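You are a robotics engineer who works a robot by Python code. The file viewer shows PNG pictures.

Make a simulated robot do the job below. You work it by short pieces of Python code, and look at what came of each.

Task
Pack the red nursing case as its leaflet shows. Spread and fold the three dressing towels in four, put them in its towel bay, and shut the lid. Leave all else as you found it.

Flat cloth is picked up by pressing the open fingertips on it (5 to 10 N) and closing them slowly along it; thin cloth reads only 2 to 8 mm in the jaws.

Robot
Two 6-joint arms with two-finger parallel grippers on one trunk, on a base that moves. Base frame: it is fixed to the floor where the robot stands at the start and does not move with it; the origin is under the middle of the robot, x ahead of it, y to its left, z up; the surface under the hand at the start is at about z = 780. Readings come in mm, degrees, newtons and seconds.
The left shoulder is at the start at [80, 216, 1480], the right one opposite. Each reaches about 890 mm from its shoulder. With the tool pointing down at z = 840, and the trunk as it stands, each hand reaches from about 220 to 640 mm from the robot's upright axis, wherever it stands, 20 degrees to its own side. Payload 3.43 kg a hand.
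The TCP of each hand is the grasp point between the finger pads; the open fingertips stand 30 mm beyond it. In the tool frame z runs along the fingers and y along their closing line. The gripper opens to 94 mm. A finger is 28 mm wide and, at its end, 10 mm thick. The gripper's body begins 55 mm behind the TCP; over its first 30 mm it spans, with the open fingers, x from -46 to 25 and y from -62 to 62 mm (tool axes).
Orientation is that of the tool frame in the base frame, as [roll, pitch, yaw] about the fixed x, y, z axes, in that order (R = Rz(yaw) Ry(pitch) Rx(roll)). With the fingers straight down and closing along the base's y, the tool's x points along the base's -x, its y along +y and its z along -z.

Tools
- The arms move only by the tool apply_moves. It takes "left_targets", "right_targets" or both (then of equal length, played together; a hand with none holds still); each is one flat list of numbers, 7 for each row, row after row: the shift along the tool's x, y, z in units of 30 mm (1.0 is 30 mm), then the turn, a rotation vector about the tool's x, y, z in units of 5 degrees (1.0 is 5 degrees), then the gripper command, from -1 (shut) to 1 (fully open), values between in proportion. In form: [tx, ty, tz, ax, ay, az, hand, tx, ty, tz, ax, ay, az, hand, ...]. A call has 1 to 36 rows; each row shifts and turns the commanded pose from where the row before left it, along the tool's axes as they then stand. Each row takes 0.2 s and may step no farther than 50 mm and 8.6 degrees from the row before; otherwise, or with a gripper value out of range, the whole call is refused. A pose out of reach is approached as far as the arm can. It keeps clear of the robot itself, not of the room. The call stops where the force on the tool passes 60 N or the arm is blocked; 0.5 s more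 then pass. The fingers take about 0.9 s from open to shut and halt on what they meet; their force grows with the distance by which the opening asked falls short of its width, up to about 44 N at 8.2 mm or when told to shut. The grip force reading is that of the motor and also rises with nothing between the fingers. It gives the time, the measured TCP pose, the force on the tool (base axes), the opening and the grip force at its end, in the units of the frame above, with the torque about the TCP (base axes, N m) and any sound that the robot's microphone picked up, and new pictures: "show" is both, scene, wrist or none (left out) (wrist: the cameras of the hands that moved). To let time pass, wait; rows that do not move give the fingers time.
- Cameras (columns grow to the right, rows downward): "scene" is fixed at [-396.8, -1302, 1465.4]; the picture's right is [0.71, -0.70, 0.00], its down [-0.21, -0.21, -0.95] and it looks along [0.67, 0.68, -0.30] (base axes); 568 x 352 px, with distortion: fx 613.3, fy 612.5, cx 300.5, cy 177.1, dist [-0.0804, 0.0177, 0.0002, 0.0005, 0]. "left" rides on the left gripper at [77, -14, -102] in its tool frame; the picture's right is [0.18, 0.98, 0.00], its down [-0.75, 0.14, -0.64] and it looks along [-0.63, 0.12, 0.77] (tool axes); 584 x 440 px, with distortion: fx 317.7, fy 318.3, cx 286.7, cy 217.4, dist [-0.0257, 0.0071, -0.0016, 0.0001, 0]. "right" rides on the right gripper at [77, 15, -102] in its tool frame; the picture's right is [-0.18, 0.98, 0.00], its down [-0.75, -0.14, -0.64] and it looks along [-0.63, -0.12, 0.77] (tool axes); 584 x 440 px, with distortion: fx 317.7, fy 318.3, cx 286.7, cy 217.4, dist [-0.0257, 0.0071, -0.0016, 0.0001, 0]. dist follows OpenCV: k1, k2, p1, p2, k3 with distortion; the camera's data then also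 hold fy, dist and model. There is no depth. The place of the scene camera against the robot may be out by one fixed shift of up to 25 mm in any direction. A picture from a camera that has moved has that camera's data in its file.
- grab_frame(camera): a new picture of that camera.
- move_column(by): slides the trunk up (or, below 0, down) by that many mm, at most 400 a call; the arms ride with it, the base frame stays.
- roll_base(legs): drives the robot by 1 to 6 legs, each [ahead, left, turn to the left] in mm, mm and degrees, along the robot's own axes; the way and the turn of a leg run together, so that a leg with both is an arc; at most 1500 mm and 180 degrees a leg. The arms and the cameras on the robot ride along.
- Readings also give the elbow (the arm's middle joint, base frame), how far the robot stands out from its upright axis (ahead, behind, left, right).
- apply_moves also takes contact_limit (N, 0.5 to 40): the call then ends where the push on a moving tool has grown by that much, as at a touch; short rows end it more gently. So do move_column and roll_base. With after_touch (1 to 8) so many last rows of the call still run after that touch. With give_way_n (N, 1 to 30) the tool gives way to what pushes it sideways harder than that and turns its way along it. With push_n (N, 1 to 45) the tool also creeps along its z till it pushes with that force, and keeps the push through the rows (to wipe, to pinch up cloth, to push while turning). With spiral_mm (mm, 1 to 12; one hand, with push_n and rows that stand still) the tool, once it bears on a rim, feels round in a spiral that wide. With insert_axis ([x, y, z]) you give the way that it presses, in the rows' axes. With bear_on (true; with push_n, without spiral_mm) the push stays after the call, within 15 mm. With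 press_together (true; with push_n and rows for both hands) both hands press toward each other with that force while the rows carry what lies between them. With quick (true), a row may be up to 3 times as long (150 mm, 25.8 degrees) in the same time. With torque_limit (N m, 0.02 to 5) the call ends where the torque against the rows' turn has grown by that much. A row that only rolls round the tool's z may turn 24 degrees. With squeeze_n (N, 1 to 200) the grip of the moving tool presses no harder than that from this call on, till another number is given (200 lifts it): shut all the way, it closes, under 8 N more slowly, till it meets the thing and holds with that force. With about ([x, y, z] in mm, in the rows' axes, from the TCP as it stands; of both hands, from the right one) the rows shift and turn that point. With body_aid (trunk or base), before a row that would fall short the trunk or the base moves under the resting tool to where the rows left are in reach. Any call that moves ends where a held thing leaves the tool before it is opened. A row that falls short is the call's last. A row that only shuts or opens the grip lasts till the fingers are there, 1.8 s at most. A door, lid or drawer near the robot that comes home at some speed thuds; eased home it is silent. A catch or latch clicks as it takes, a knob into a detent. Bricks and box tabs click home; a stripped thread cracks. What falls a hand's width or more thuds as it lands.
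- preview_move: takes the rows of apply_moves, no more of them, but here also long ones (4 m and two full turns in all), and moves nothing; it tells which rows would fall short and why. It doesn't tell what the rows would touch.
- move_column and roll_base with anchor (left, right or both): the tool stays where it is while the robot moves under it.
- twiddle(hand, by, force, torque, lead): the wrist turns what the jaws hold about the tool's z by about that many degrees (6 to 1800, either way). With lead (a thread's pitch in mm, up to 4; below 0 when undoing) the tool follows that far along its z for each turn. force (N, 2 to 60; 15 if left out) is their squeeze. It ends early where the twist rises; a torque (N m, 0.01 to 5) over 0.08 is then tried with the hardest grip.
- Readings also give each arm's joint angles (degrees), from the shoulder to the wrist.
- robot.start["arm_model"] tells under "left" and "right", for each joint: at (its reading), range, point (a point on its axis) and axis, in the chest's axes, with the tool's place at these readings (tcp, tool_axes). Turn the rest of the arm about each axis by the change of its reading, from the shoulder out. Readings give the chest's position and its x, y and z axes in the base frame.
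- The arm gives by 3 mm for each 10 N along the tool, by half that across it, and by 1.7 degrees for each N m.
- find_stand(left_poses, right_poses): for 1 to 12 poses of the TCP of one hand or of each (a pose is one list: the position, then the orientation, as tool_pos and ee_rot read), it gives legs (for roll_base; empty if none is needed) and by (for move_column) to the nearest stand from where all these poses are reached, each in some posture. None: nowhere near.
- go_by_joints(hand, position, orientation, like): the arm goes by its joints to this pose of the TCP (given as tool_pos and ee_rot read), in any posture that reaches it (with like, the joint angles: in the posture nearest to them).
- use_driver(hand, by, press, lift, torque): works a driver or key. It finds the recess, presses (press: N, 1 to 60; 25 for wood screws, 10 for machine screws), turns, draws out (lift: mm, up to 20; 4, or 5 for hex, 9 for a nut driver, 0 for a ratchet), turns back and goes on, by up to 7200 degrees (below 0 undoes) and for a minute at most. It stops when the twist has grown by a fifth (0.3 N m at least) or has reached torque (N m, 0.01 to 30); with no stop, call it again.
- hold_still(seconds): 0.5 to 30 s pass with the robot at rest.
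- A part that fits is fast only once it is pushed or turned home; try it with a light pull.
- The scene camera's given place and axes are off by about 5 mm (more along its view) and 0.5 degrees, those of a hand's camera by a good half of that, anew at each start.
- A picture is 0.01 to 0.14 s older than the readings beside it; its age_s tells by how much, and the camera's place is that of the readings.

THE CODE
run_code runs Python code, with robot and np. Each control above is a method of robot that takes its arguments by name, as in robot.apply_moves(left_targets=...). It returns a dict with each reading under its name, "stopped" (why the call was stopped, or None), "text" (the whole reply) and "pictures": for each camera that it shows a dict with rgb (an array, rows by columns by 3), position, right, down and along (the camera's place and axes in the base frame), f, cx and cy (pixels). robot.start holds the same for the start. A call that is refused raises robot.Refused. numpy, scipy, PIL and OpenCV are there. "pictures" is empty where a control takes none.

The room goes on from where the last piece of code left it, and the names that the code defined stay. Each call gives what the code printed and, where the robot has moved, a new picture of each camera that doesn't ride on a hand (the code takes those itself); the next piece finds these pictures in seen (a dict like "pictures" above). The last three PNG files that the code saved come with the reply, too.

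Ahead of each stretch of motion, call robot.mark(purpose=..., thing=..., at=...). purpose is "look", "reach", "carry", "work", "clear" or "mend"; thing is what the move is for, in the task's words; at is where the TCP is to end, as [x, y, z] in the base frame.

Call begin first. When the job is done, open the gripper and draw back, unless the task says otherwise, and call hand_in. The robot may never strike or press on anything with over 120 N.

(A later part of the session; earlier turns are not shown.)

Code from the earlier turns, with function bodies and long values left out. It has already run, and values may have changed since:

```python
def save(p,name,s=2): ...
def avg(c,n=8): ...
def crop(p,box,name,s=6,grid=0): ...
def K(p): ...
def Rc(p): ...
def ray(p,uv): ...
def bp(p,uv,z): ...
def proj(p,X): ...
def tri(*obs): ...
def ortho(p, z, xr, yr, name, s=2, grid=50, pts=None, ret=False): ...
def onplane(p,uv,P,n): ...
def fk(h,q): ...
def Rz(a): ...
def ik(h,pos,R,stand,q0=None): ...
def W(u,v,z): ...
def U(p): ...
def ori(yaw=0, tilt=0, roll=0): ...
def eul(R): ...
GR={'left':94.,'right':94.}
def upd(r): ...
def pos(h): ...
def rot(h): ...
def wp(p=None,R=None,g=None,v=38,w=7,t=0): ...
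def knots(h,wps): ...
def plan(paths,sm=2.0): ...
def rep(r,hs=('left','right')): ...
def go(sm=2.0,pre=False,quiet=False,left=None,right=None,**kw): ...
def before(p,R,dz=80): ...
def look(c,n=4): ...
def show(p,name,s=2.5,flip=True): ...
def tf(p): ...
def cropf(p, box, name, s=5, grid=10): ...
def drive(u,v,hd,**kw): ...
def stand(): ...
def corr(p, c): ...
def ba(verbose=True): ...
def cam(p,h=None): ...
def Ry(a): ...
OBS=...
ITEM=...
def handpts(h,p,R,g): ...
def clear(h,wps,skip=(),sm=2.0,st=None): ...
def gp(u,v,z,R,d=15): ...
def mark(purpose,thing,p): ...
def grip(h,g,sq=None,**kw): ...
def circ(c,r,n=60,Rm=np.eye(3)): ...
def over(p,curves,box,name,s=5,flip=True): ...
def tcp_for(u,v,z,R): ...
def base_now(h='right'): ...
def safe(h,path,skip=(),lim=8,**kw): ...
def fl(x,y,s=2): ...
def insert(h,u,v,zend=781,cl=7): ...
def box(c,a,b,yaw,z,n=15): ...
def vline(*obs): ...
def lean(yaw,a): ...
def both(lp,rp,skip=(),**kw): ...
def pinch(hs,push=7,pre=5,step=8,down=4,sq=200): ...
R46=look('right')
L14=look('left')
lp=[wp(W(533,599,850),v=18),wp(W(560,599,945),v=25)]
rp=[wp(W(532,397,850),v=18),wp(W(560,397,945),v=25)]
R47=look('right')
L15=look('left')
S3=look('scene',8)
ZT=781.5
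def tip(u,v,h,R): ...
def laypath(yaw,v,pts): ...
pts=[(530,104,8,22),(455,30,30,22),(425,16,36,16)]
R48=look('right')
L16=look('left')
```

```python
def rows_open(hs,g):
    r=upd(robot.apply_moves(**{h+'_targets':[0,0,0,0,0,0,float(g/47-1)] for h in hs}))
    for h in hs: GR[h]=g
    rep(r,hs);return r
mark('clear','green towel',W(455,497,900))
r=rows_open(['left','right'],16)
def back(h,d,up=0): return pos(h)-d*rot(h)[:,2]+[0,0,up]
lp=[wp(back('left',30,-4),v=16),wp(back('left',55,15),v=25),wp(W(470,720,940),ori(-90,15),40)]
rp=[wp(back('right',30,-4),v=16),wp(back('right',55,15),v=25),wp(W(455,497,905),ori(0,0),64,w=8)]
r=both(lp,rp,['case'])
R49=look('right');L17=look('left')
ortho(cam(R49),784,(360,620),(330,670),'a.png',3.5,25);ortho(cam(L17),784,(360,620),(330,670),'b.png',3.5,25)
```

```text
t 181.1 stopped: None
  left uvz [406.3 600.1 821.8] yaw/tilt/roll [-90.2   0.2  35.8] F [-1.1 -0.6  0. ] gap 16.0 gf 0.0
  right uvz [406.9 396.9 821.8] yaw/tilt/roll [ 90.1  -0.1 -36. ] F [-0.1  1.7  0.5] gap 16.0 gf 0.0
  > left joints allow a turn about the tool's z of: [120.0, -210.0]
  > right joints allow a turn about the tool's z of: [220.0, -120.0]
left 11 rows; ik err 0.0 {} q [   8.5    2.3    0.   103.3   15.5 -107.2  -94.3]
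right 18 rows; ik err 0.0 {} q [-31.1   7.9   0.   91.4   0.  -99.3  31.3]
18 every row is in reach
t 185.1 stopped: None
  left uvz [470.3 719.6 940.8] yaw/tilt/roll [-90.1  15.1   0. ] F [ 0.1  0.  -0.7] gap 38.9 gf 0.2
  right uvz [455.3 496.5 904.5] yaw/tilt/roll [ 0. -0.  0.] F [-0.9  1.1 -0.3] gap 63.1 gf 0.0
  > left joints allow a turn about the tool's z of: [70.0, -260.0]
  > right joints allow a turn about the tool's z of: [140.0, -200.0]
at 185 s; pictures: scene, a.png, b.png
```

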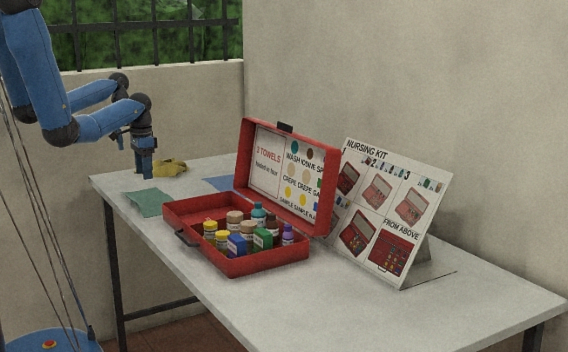

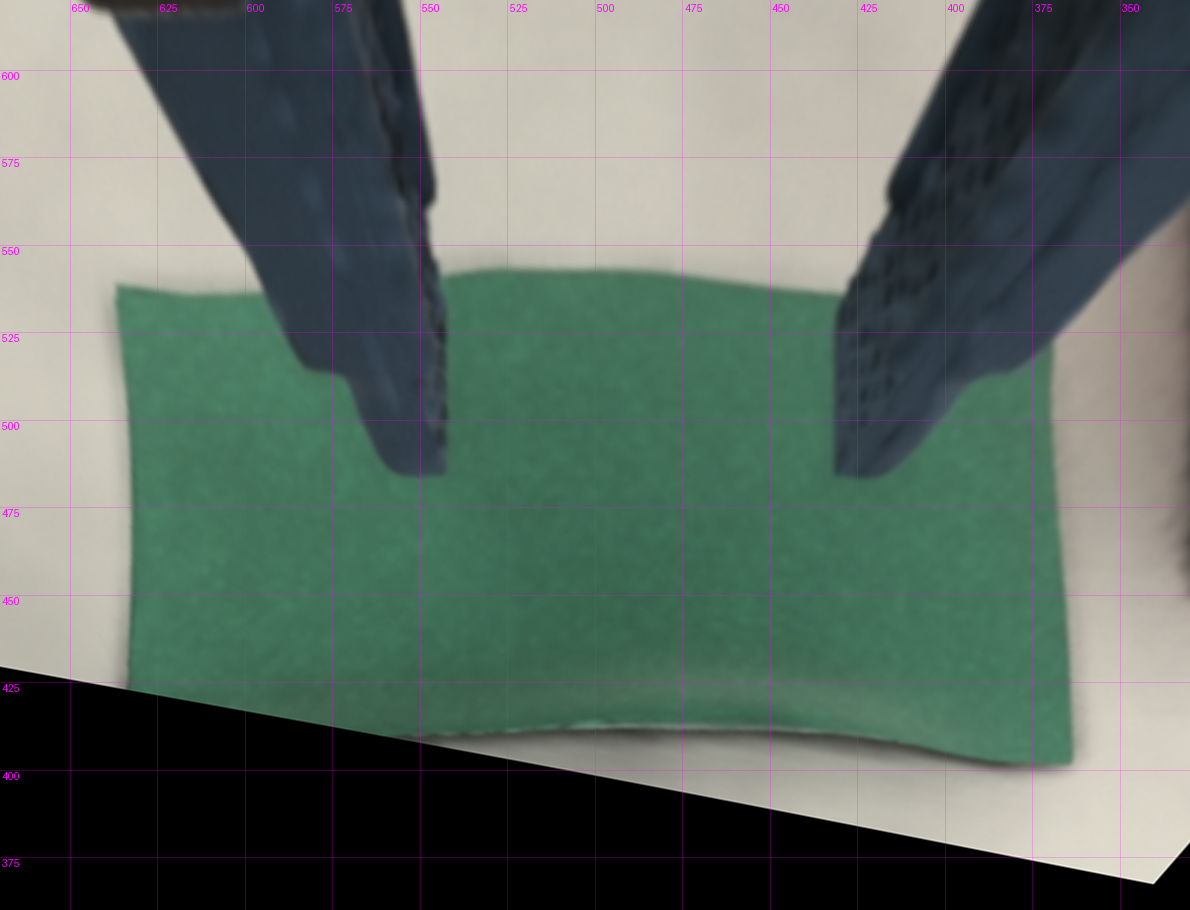

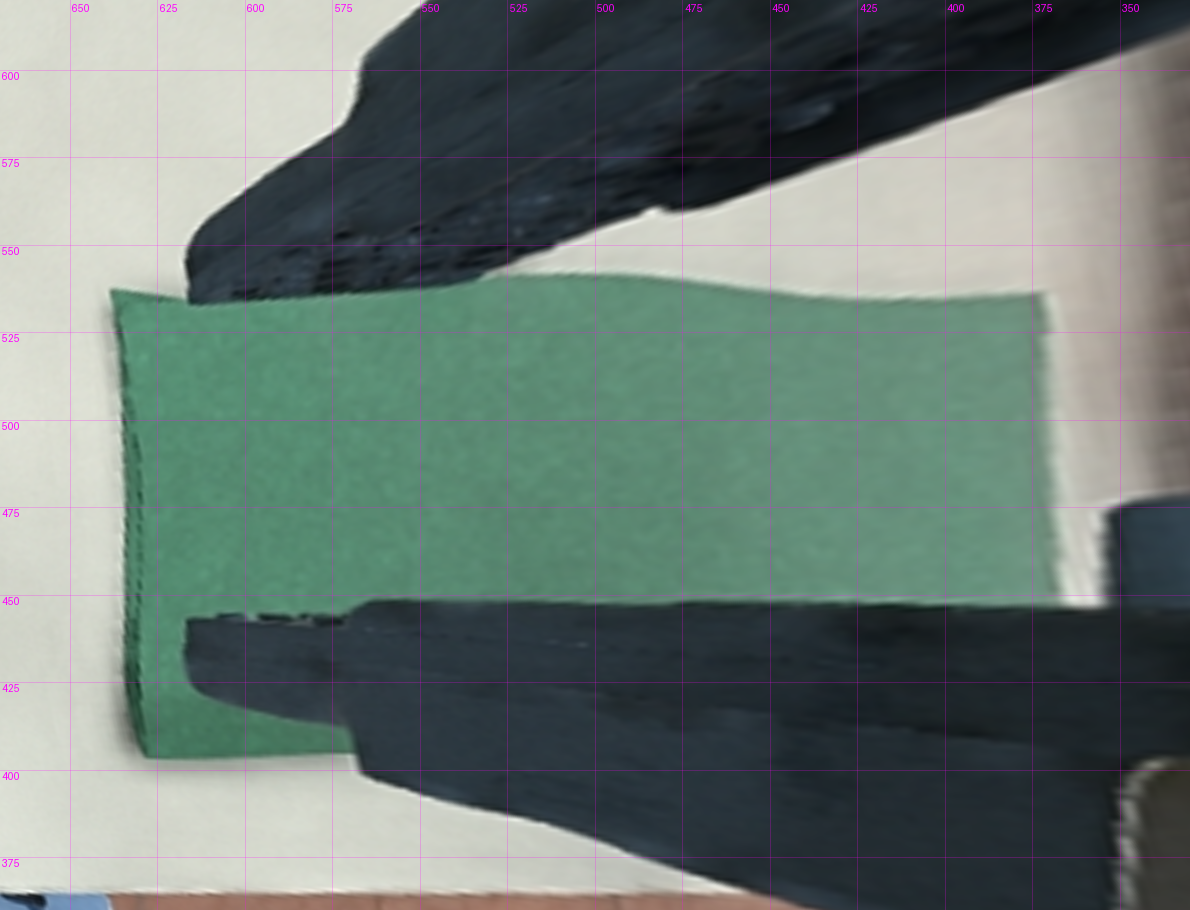

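```python
mark('work','green towel',W(473,500,812))
r=safe('right',[wp(W(473,500,850),ori(-.5,0),60,v=28),wp(W(473,500,822),v=18)],['case'])
r=pinch(['right'],push=8)
R50=look('right');L18=look('left');show(R50,'a.png',2);show(L18,'b.png',2)
```

```text
right 6 rows; ik err 0.0 {} q [-30.2  12.1   0.   70.9   0.  -83.   30.9]
6 every row is in reach
t 186.7 stopped: None
  right uvz [473.  500.  822.5] yaw/tilt/roll [-0.4 -0.  -0. ] F [-2.6  2.7  1.6] gap 60.0 gf 0.1
  > right joints allow a turn about the tool's z of: [140.0, -200.0]
t 191.3 stopped: None
  right uvz [473.5 500.4 814.6] yaw/tilt/roll [-0.4  0.5  0.2] F [-0.3  1.8  8.7] gap 6.5 gf 25.2
  > right joints allow a turn about the tool's z of: [140.0, -200.0]
at 191 s; pictures: scene, a.png, b.png
```

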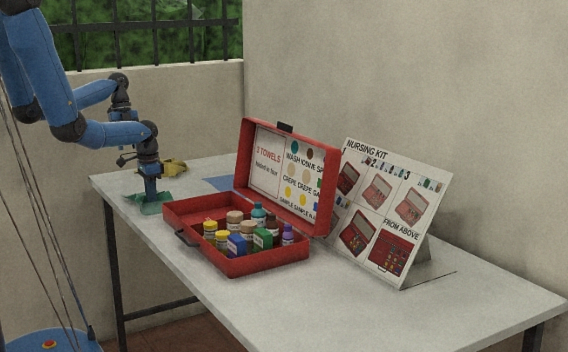

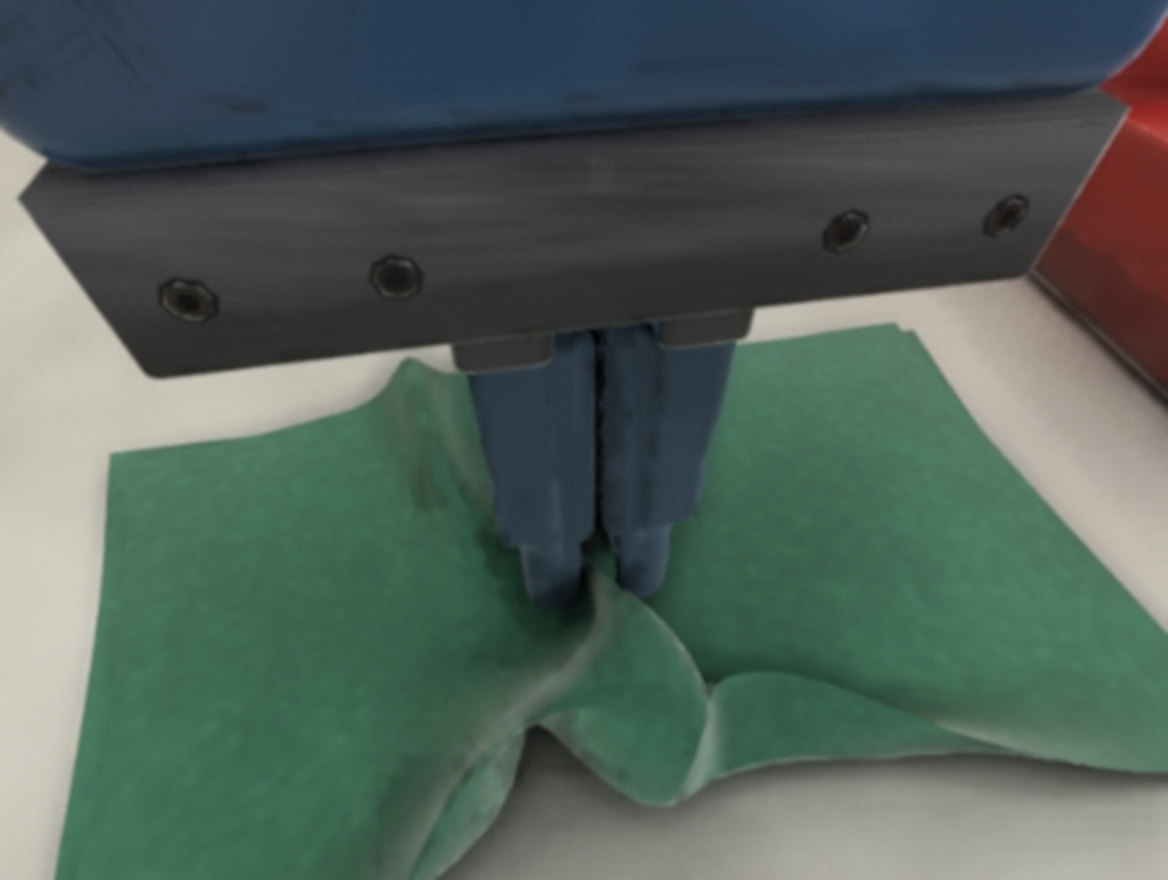

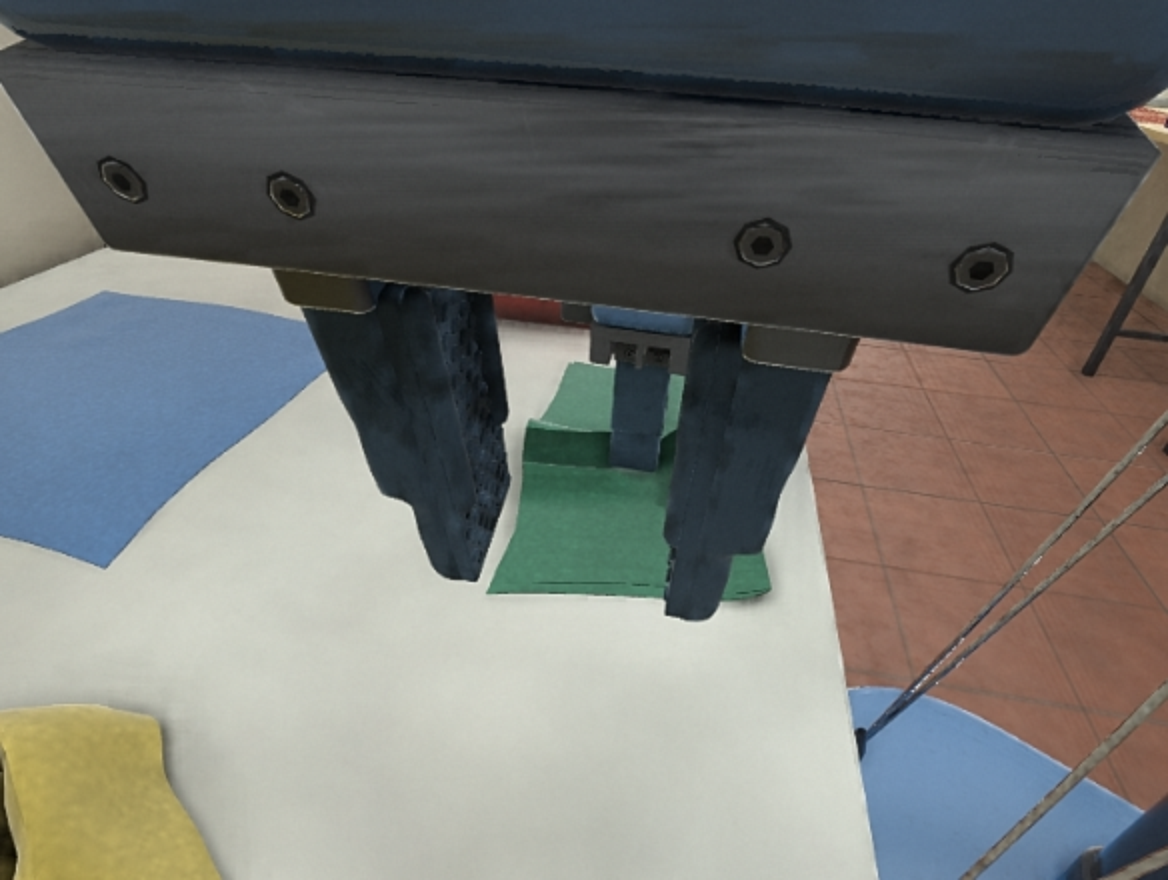

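```python
r=safe('right',[wp(W(473.5,500.4,855),v=18),wp(W(485,490,965),v=25)],['case'])
R51=look('right');L19=look('left');show(R51,'a.png',1.5);show(L19,'b.png',2)
S3=look('scene',8);crop(S3,(90,100,250,230),'c.png',6)
```

```text
right 9 rows; ik err 0.0 {} q [ -28.2   12.3    0.    96.4   -0.1 -108.2   28.8]
9 every row is in reach
t 193.4 stopped: None
  right uvz [486.1 490.  961.3] yaw/tilt/roll [-0.3  0.1 -0.3] F [-0.7 -0.1 -1.2] gap 2.7 gf 44.0
  > right joints allow a turn about the tool's z of: [140.0, -200.0]
at 195 s; pictures: scene, a.png, b.png, c.png
```

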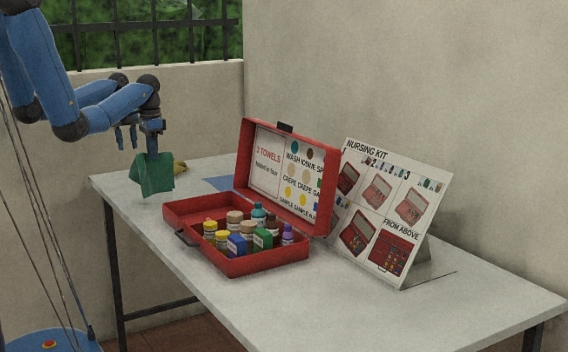

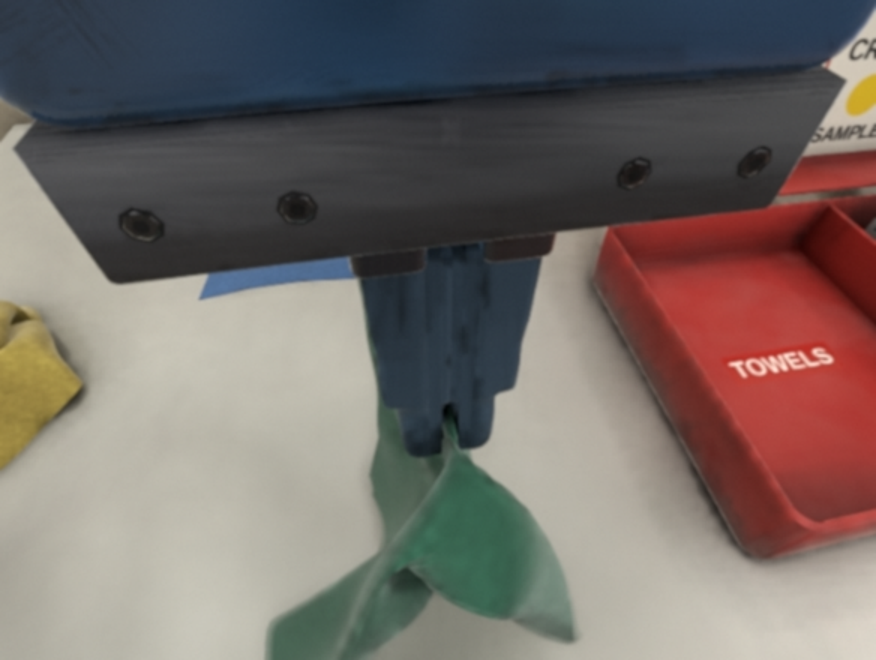

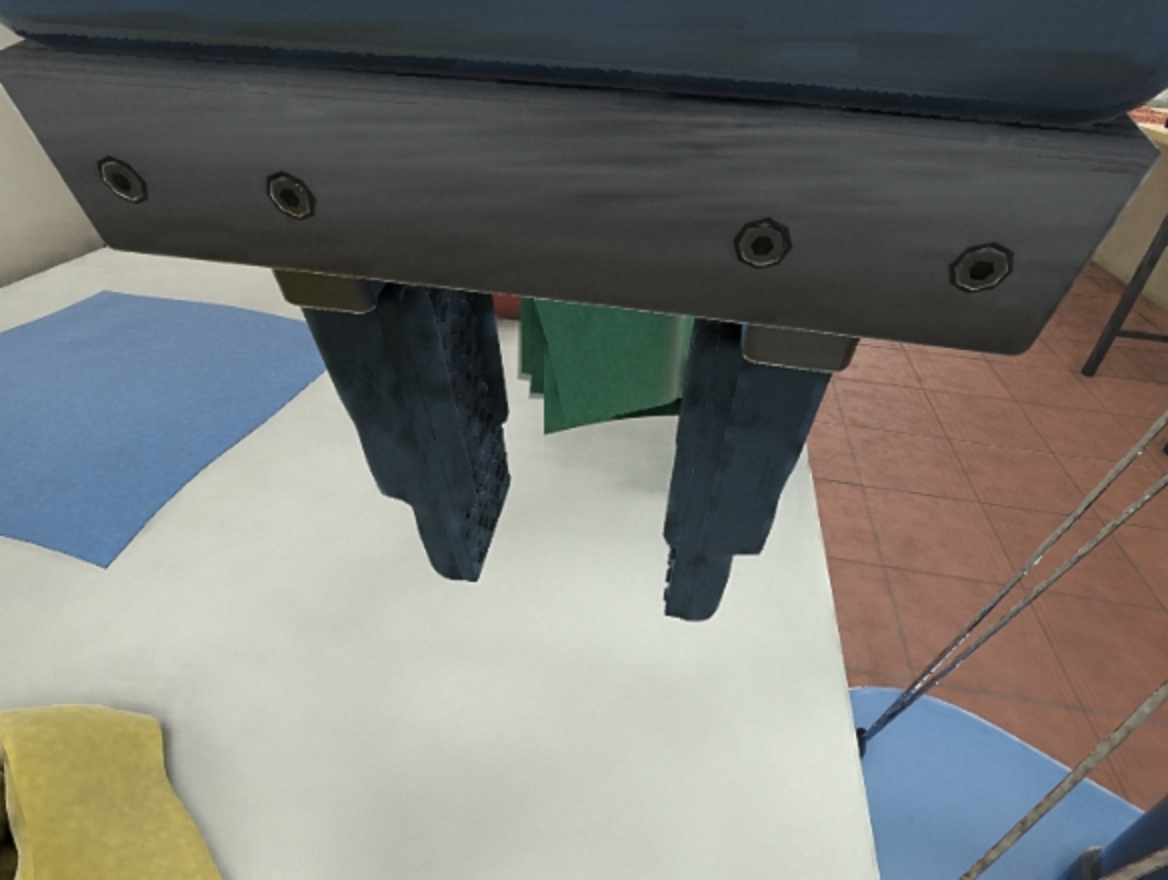

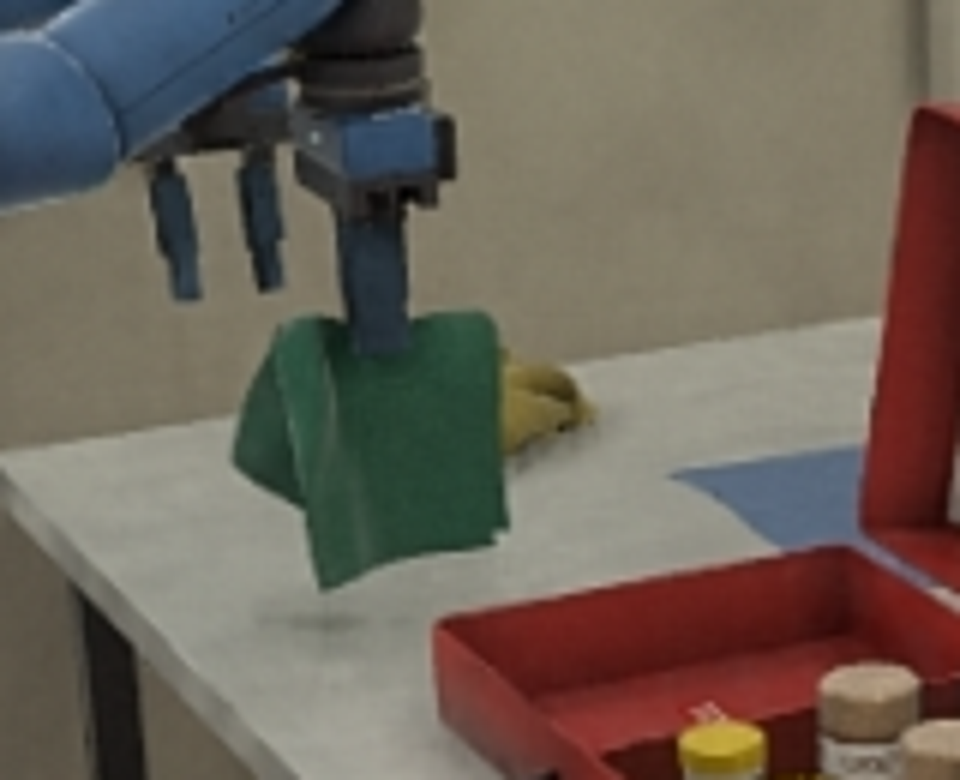

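```python
OBS['caseF']=(np.array([456,90,812.]),np.eye(3),np.array([4,232,31.]))
OBS['caseB']=(np.array([681,90,812.]),np.eye(3),np.array([4,232,31.]))
OBS['caseL']=(np.array([568,321,812.]),np.eye(3),np.array([116,4,31.]))
OBS['div']=(np.array([568,122,812.]),np.eye(3),np.array([116,4,31.]))
ITEM.pop('items');ITEM.update(wash=(643.5,73.5,877,22),crepeA=(569.3,73,860,24),sA=(495.3,73.3,848,19))
OBS.pop('case')
mark('carry','green towel',tip(522,222,22,lean(-90,30)))
path=[wp(W(540,440,1005),lean(-25,6),v=32),wp(tip(645,260,208,lean(-80,14)),lean(-80,14),v=32)]+laypath(-90,222,[(652,185,14,20),(648,150,14,18),(620,112,18,18),(548,40,28,20),(522,22,30,14)])
clear('right',path);t=go(right=path,pre=True)
```

```text
right 29 rows; ik err 0.0 {'lid': (37, 16, 44), 'caseF': (14, 28, 15)} q [ 12.5  -6.9   0.   89.4   7.6 -53.3  74.8]
29 every row is in reach
at 195 s; pictures: scene
```

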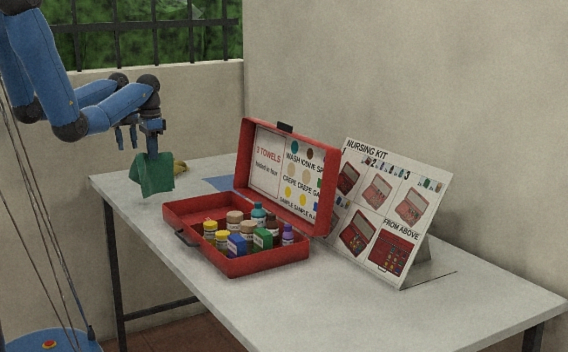

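```python
path=[wp(W(535,430,1005),lean(-25,6),v=32),wp(tip(625,250,208,lean(-80,14)),lean(-80,14),v=32)]+laypath(-90,222,[(650,185,14,20),(648,150,14,18),(620,112,18,18),(548,40,28,20),(522,22,30,14)])
r=safe('right',path)
R52=look('right');show(R52,'a.png',2)
S3=look('scene',8);crop(S3,(140,150,300,280),'c.png',6)
```

```text
right 29 rows; ik err 0.0 {'lid': (37, 16, 44), 'caseF': (14, 28, 15)} q [ 12.5  -6.9   0.   89.4   7.6 -53.3  74.8]
29 every row is in reach
t 200.8 stopped: None
  right uvz [505.4 221.7 828. ] yaw/tilt/roll [-90.1  -0.1  30.1] F [ 0.8  0.2 -1. ] gap 2.7 gf 44.5
  > right joints allow a turn about the tool's z of: [90.0, -240.0]
at 201 s; pictures: scene, a.png, c.png
```

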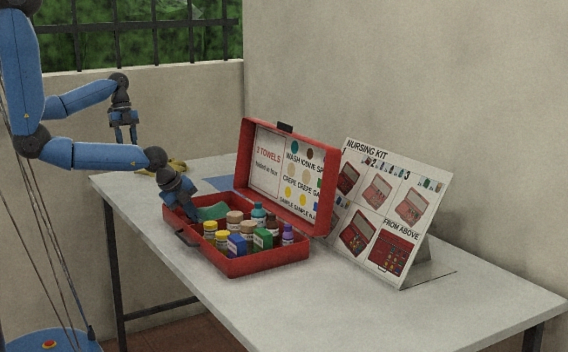

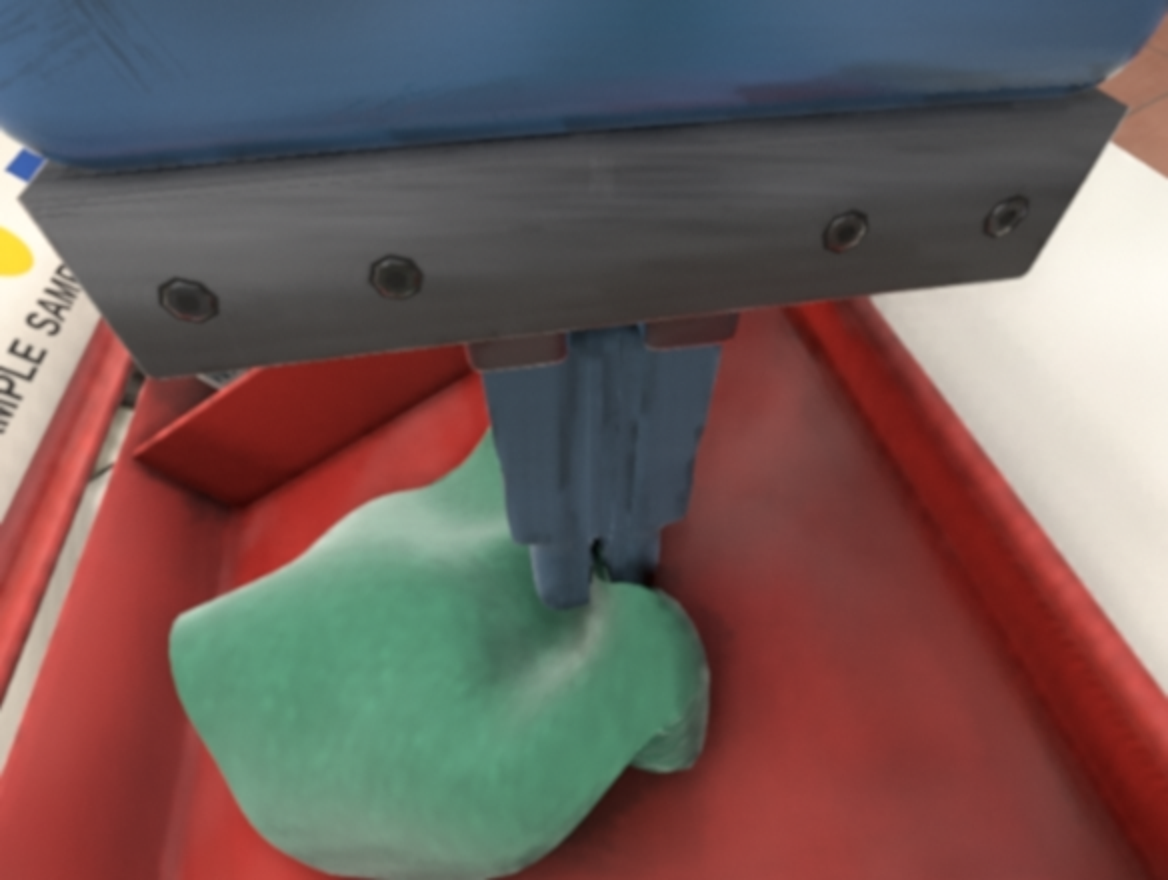

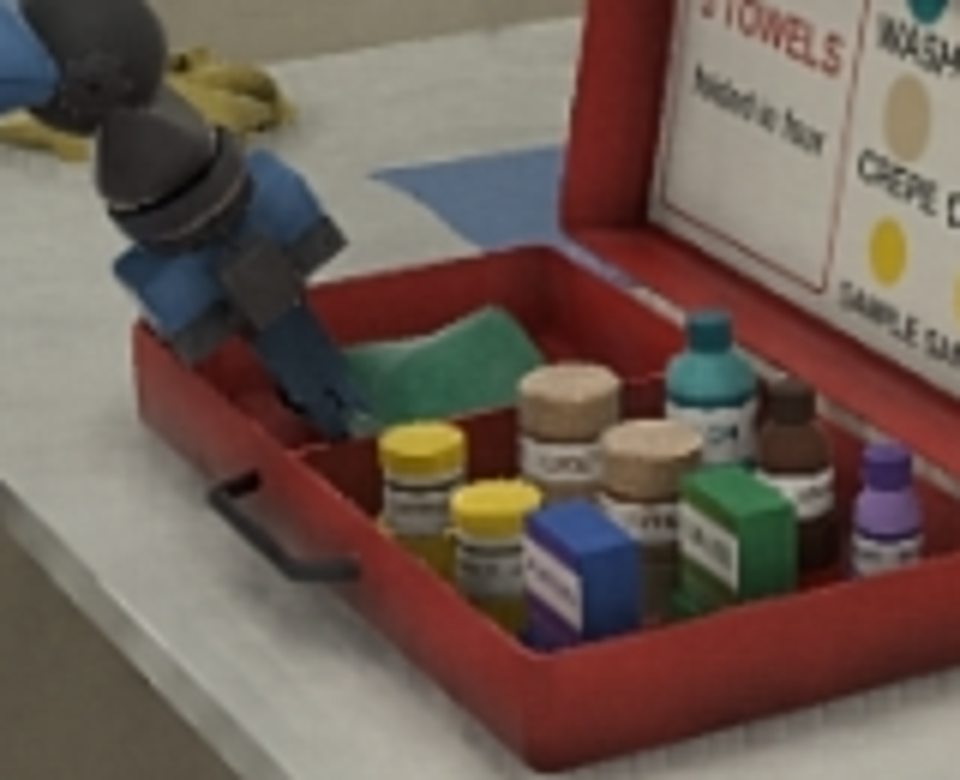

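```python
print(tri((cam(R52),fl(178,622)),(cam(S3),(222.3,201.2))))
ortho(cam(R52),810,(440,700),(100,340),'a.png',4,25)
crop(S3,(185,190,245,230),'c.png',16)
```

```text
(array([602.3, 222.2, 844.3]), [0.6110419069373247, 0.6110419069372355])
at 201 s; pictures: a.png, c.png
```

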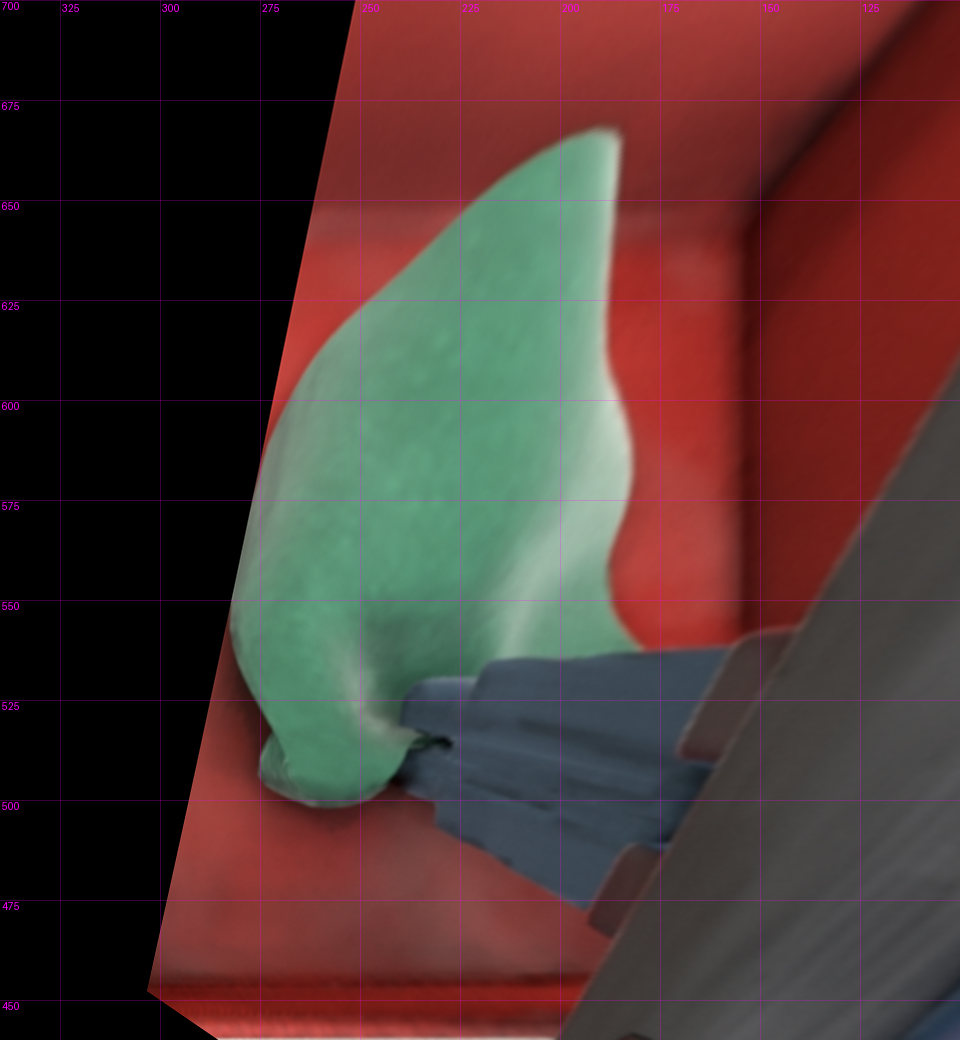

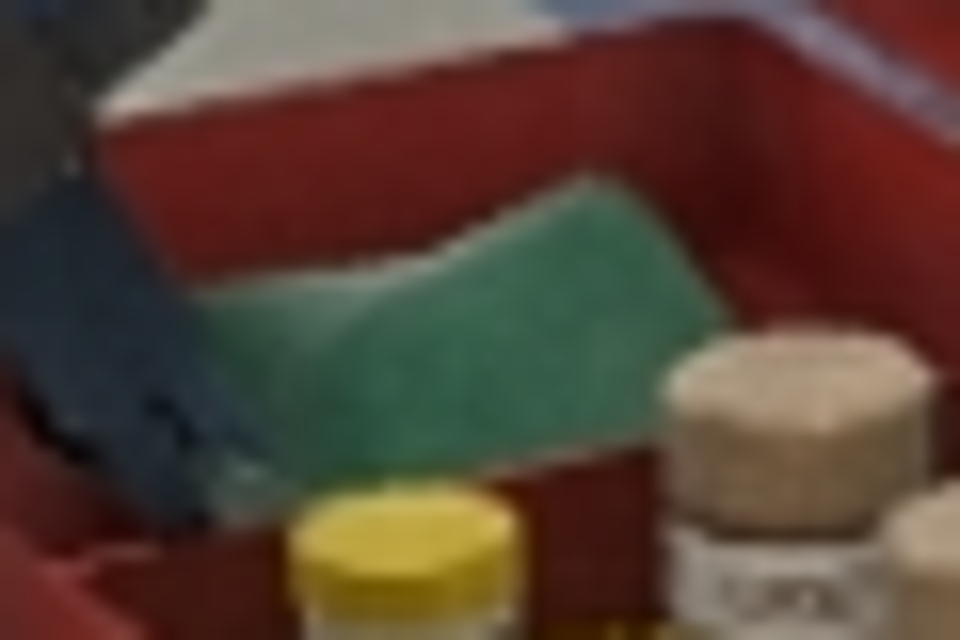

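```python
mark('mend','green towel',tip(568,178,20,ori(0,0,12)))
path=[wp(tip(545,222,90,lean(-90,22)),lean(-90,22),v=28),wp(tip(565,235,205,lean(-75,12)),lean(-75,12),v=32),wp(tip(568,395,205,ori(-15,6,8)),ori(-15,6,8),v=32),wp(tip(568,410,150,ori(0,0,20)),ori(0,0,20),v=22)]
r=safe('right',path)
R53=look('right');show(R53,'a.png',1.5);L20=look('left');show(L20,'b.png',1.5)
S3=look('scene',8);crop(S3,(120,110,280,240),'c.png',6)
```

```text
right 21 rows; ik err 0.0 {'caseF': (15, 0, 13)} q [  -5.2   17.5    0.    85.9   20.3 -100.8    9.7]
21 every row is in reach
t 205.5 stopped: None
  right uvz [568.7 399.8 960.3] yaw/tilt/roll [-0.2 -0.1 20.2] F [-0.9  1.3  0.5] gap 2.6 gf 44.4
  > right joints allow a turn about the tool's z of: [160.0, -180.0]
at 206 s; pictures: scene, a.png, b.png, c.png
```

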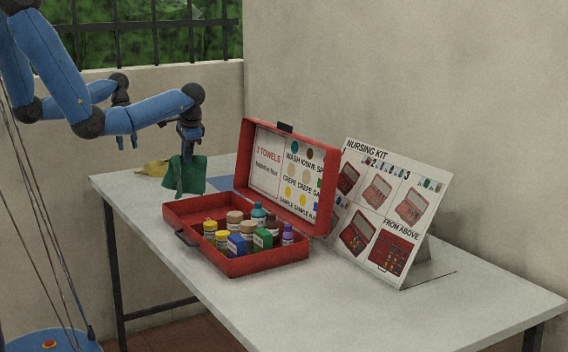

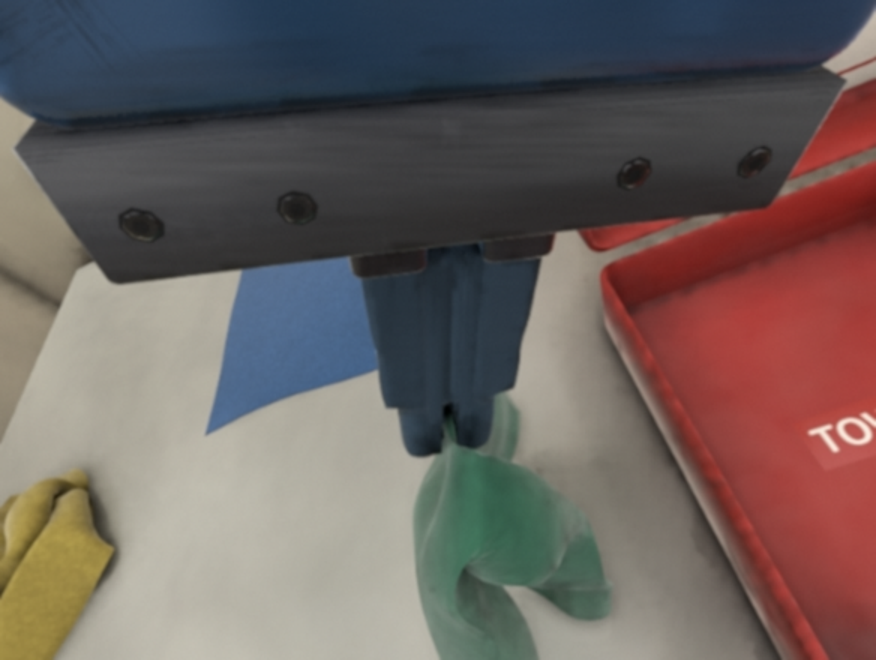

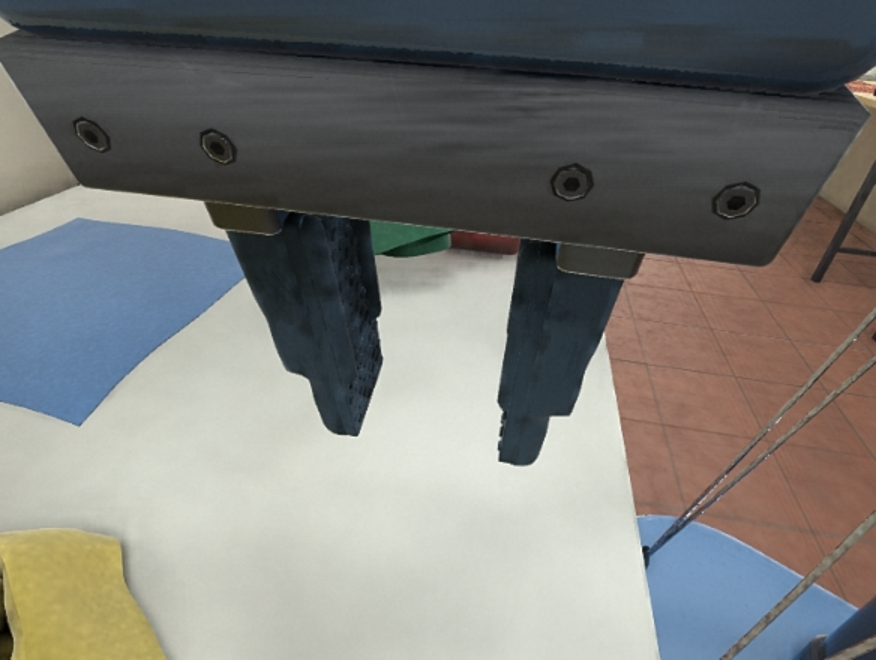

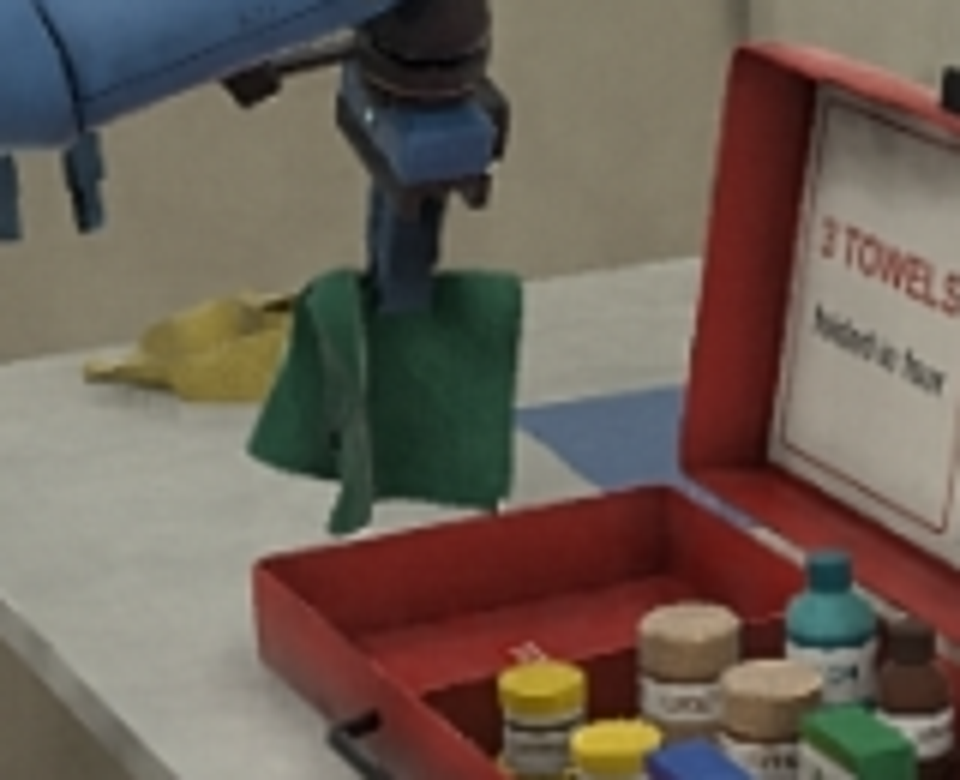

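```python
def tw(u,v,h,R,sp=20,g=None): return wp(tip(u,v,h,R),R,g,v=sp)
path=[tw(568,350,125,ori(0,0,25)),tw(568,290,95,ori(0,0,28)),tw(568,250,72,ori(0,0,28))]
r=safe('right',path)
R54=look('right');show(R54,'a.png',2)
S3=look('scene',8);crop(S3,(140,150,280,250),'c.png',7)
```

```text
right 12 rows; ik err 0.0 {'caseL': (42, 7, 0)} q [ 17.9  21.9   0.   62.8  26.6 -93.5 -18.1]
12 every row is in reach
t 208.7 stopped: None
  right uvz [568.5 234.8 879.3] yaw/tilt/roll [-0.1 -0.  27.8] F [-0.2  1.7  2.2] gap 2.6 gf 44.3
  > right joints allow a turn about the tool's z of: [190.0, -150.0]
at 209 s; pictures: scene, a.png, c.png
```

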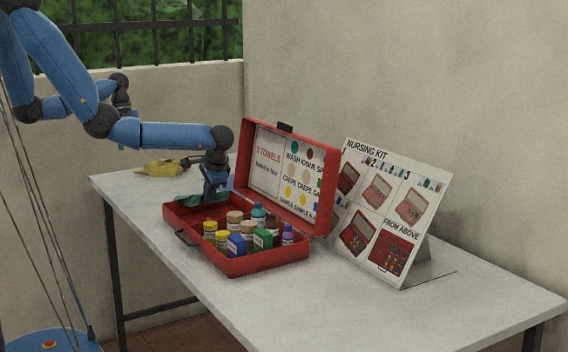

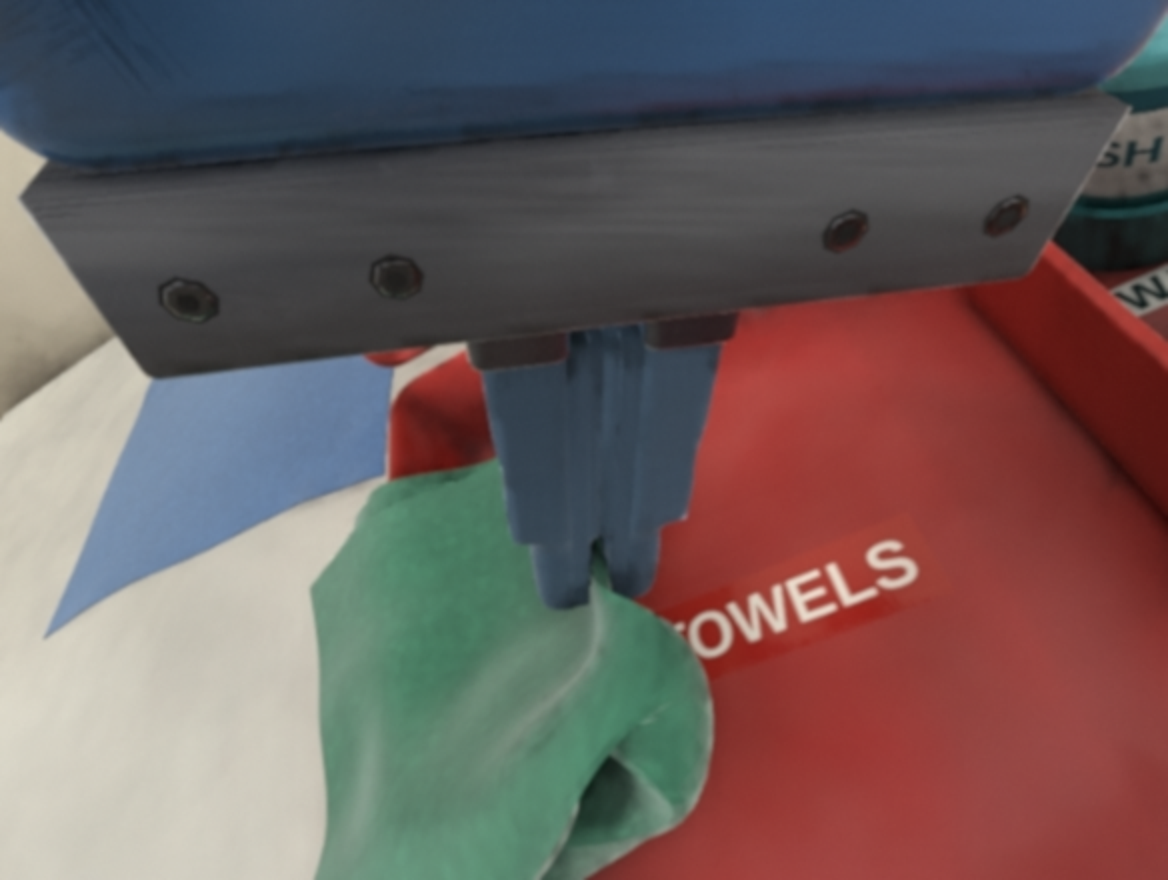

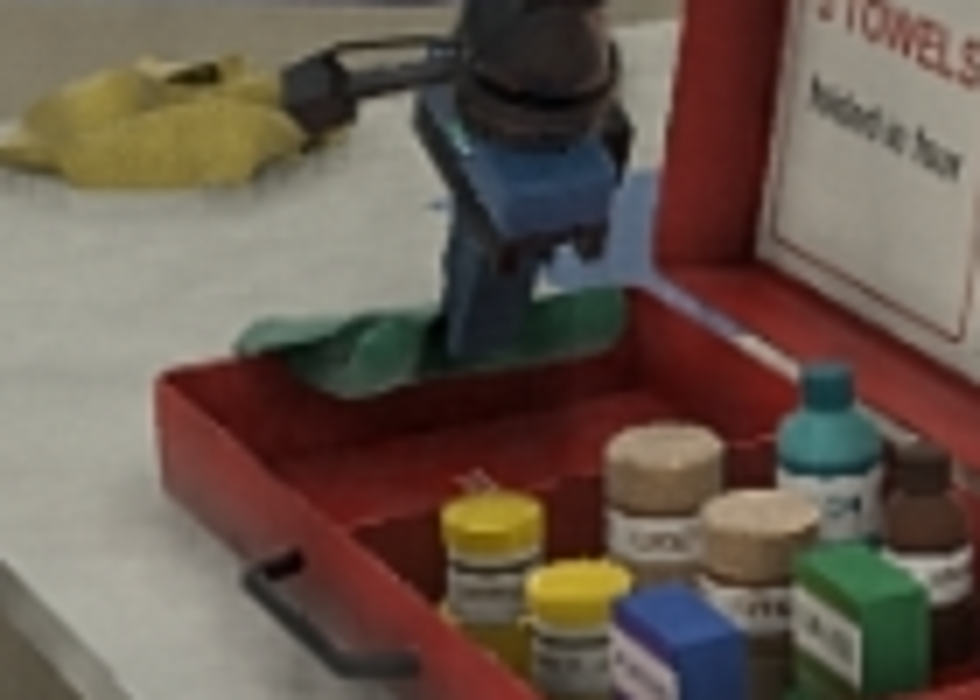

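```python
path=[tw(568,226,48,ori(0,0,24),14),tw(568,200,25,ori(0,0,17),14),tw(568,178,20,ori(0,0,12),12)]
r=safe('right',path)
R55=look('right');show(R55,'a.png',2)
S3=look('scene',8);crop(S3,(140,150,280,250),'c.png',7)
```

```text
right 9 rows; ik err 0.0 {'div': (19, 8, 15), 'wash': (17, 8, 40), 'crepeA': (12, 8, 45), 'sA': (43, 8, 50)} q [ 19.1  24.3   0.   53.5  11.5 -82.  -20.9]
9 every row is in reach
t 210.9 stopped: None
  right uvz [568.  173.1 831.6] yaw/tilt/roll [ 0.  -0.1 12.5] F [0.6 3.5 1.3] gap 2.7 gf 44.4
  > right joints allow a turn about the tool's z of: [190.0, -150.0]
at 211 s; pictures: scene, a.png, c.png
```

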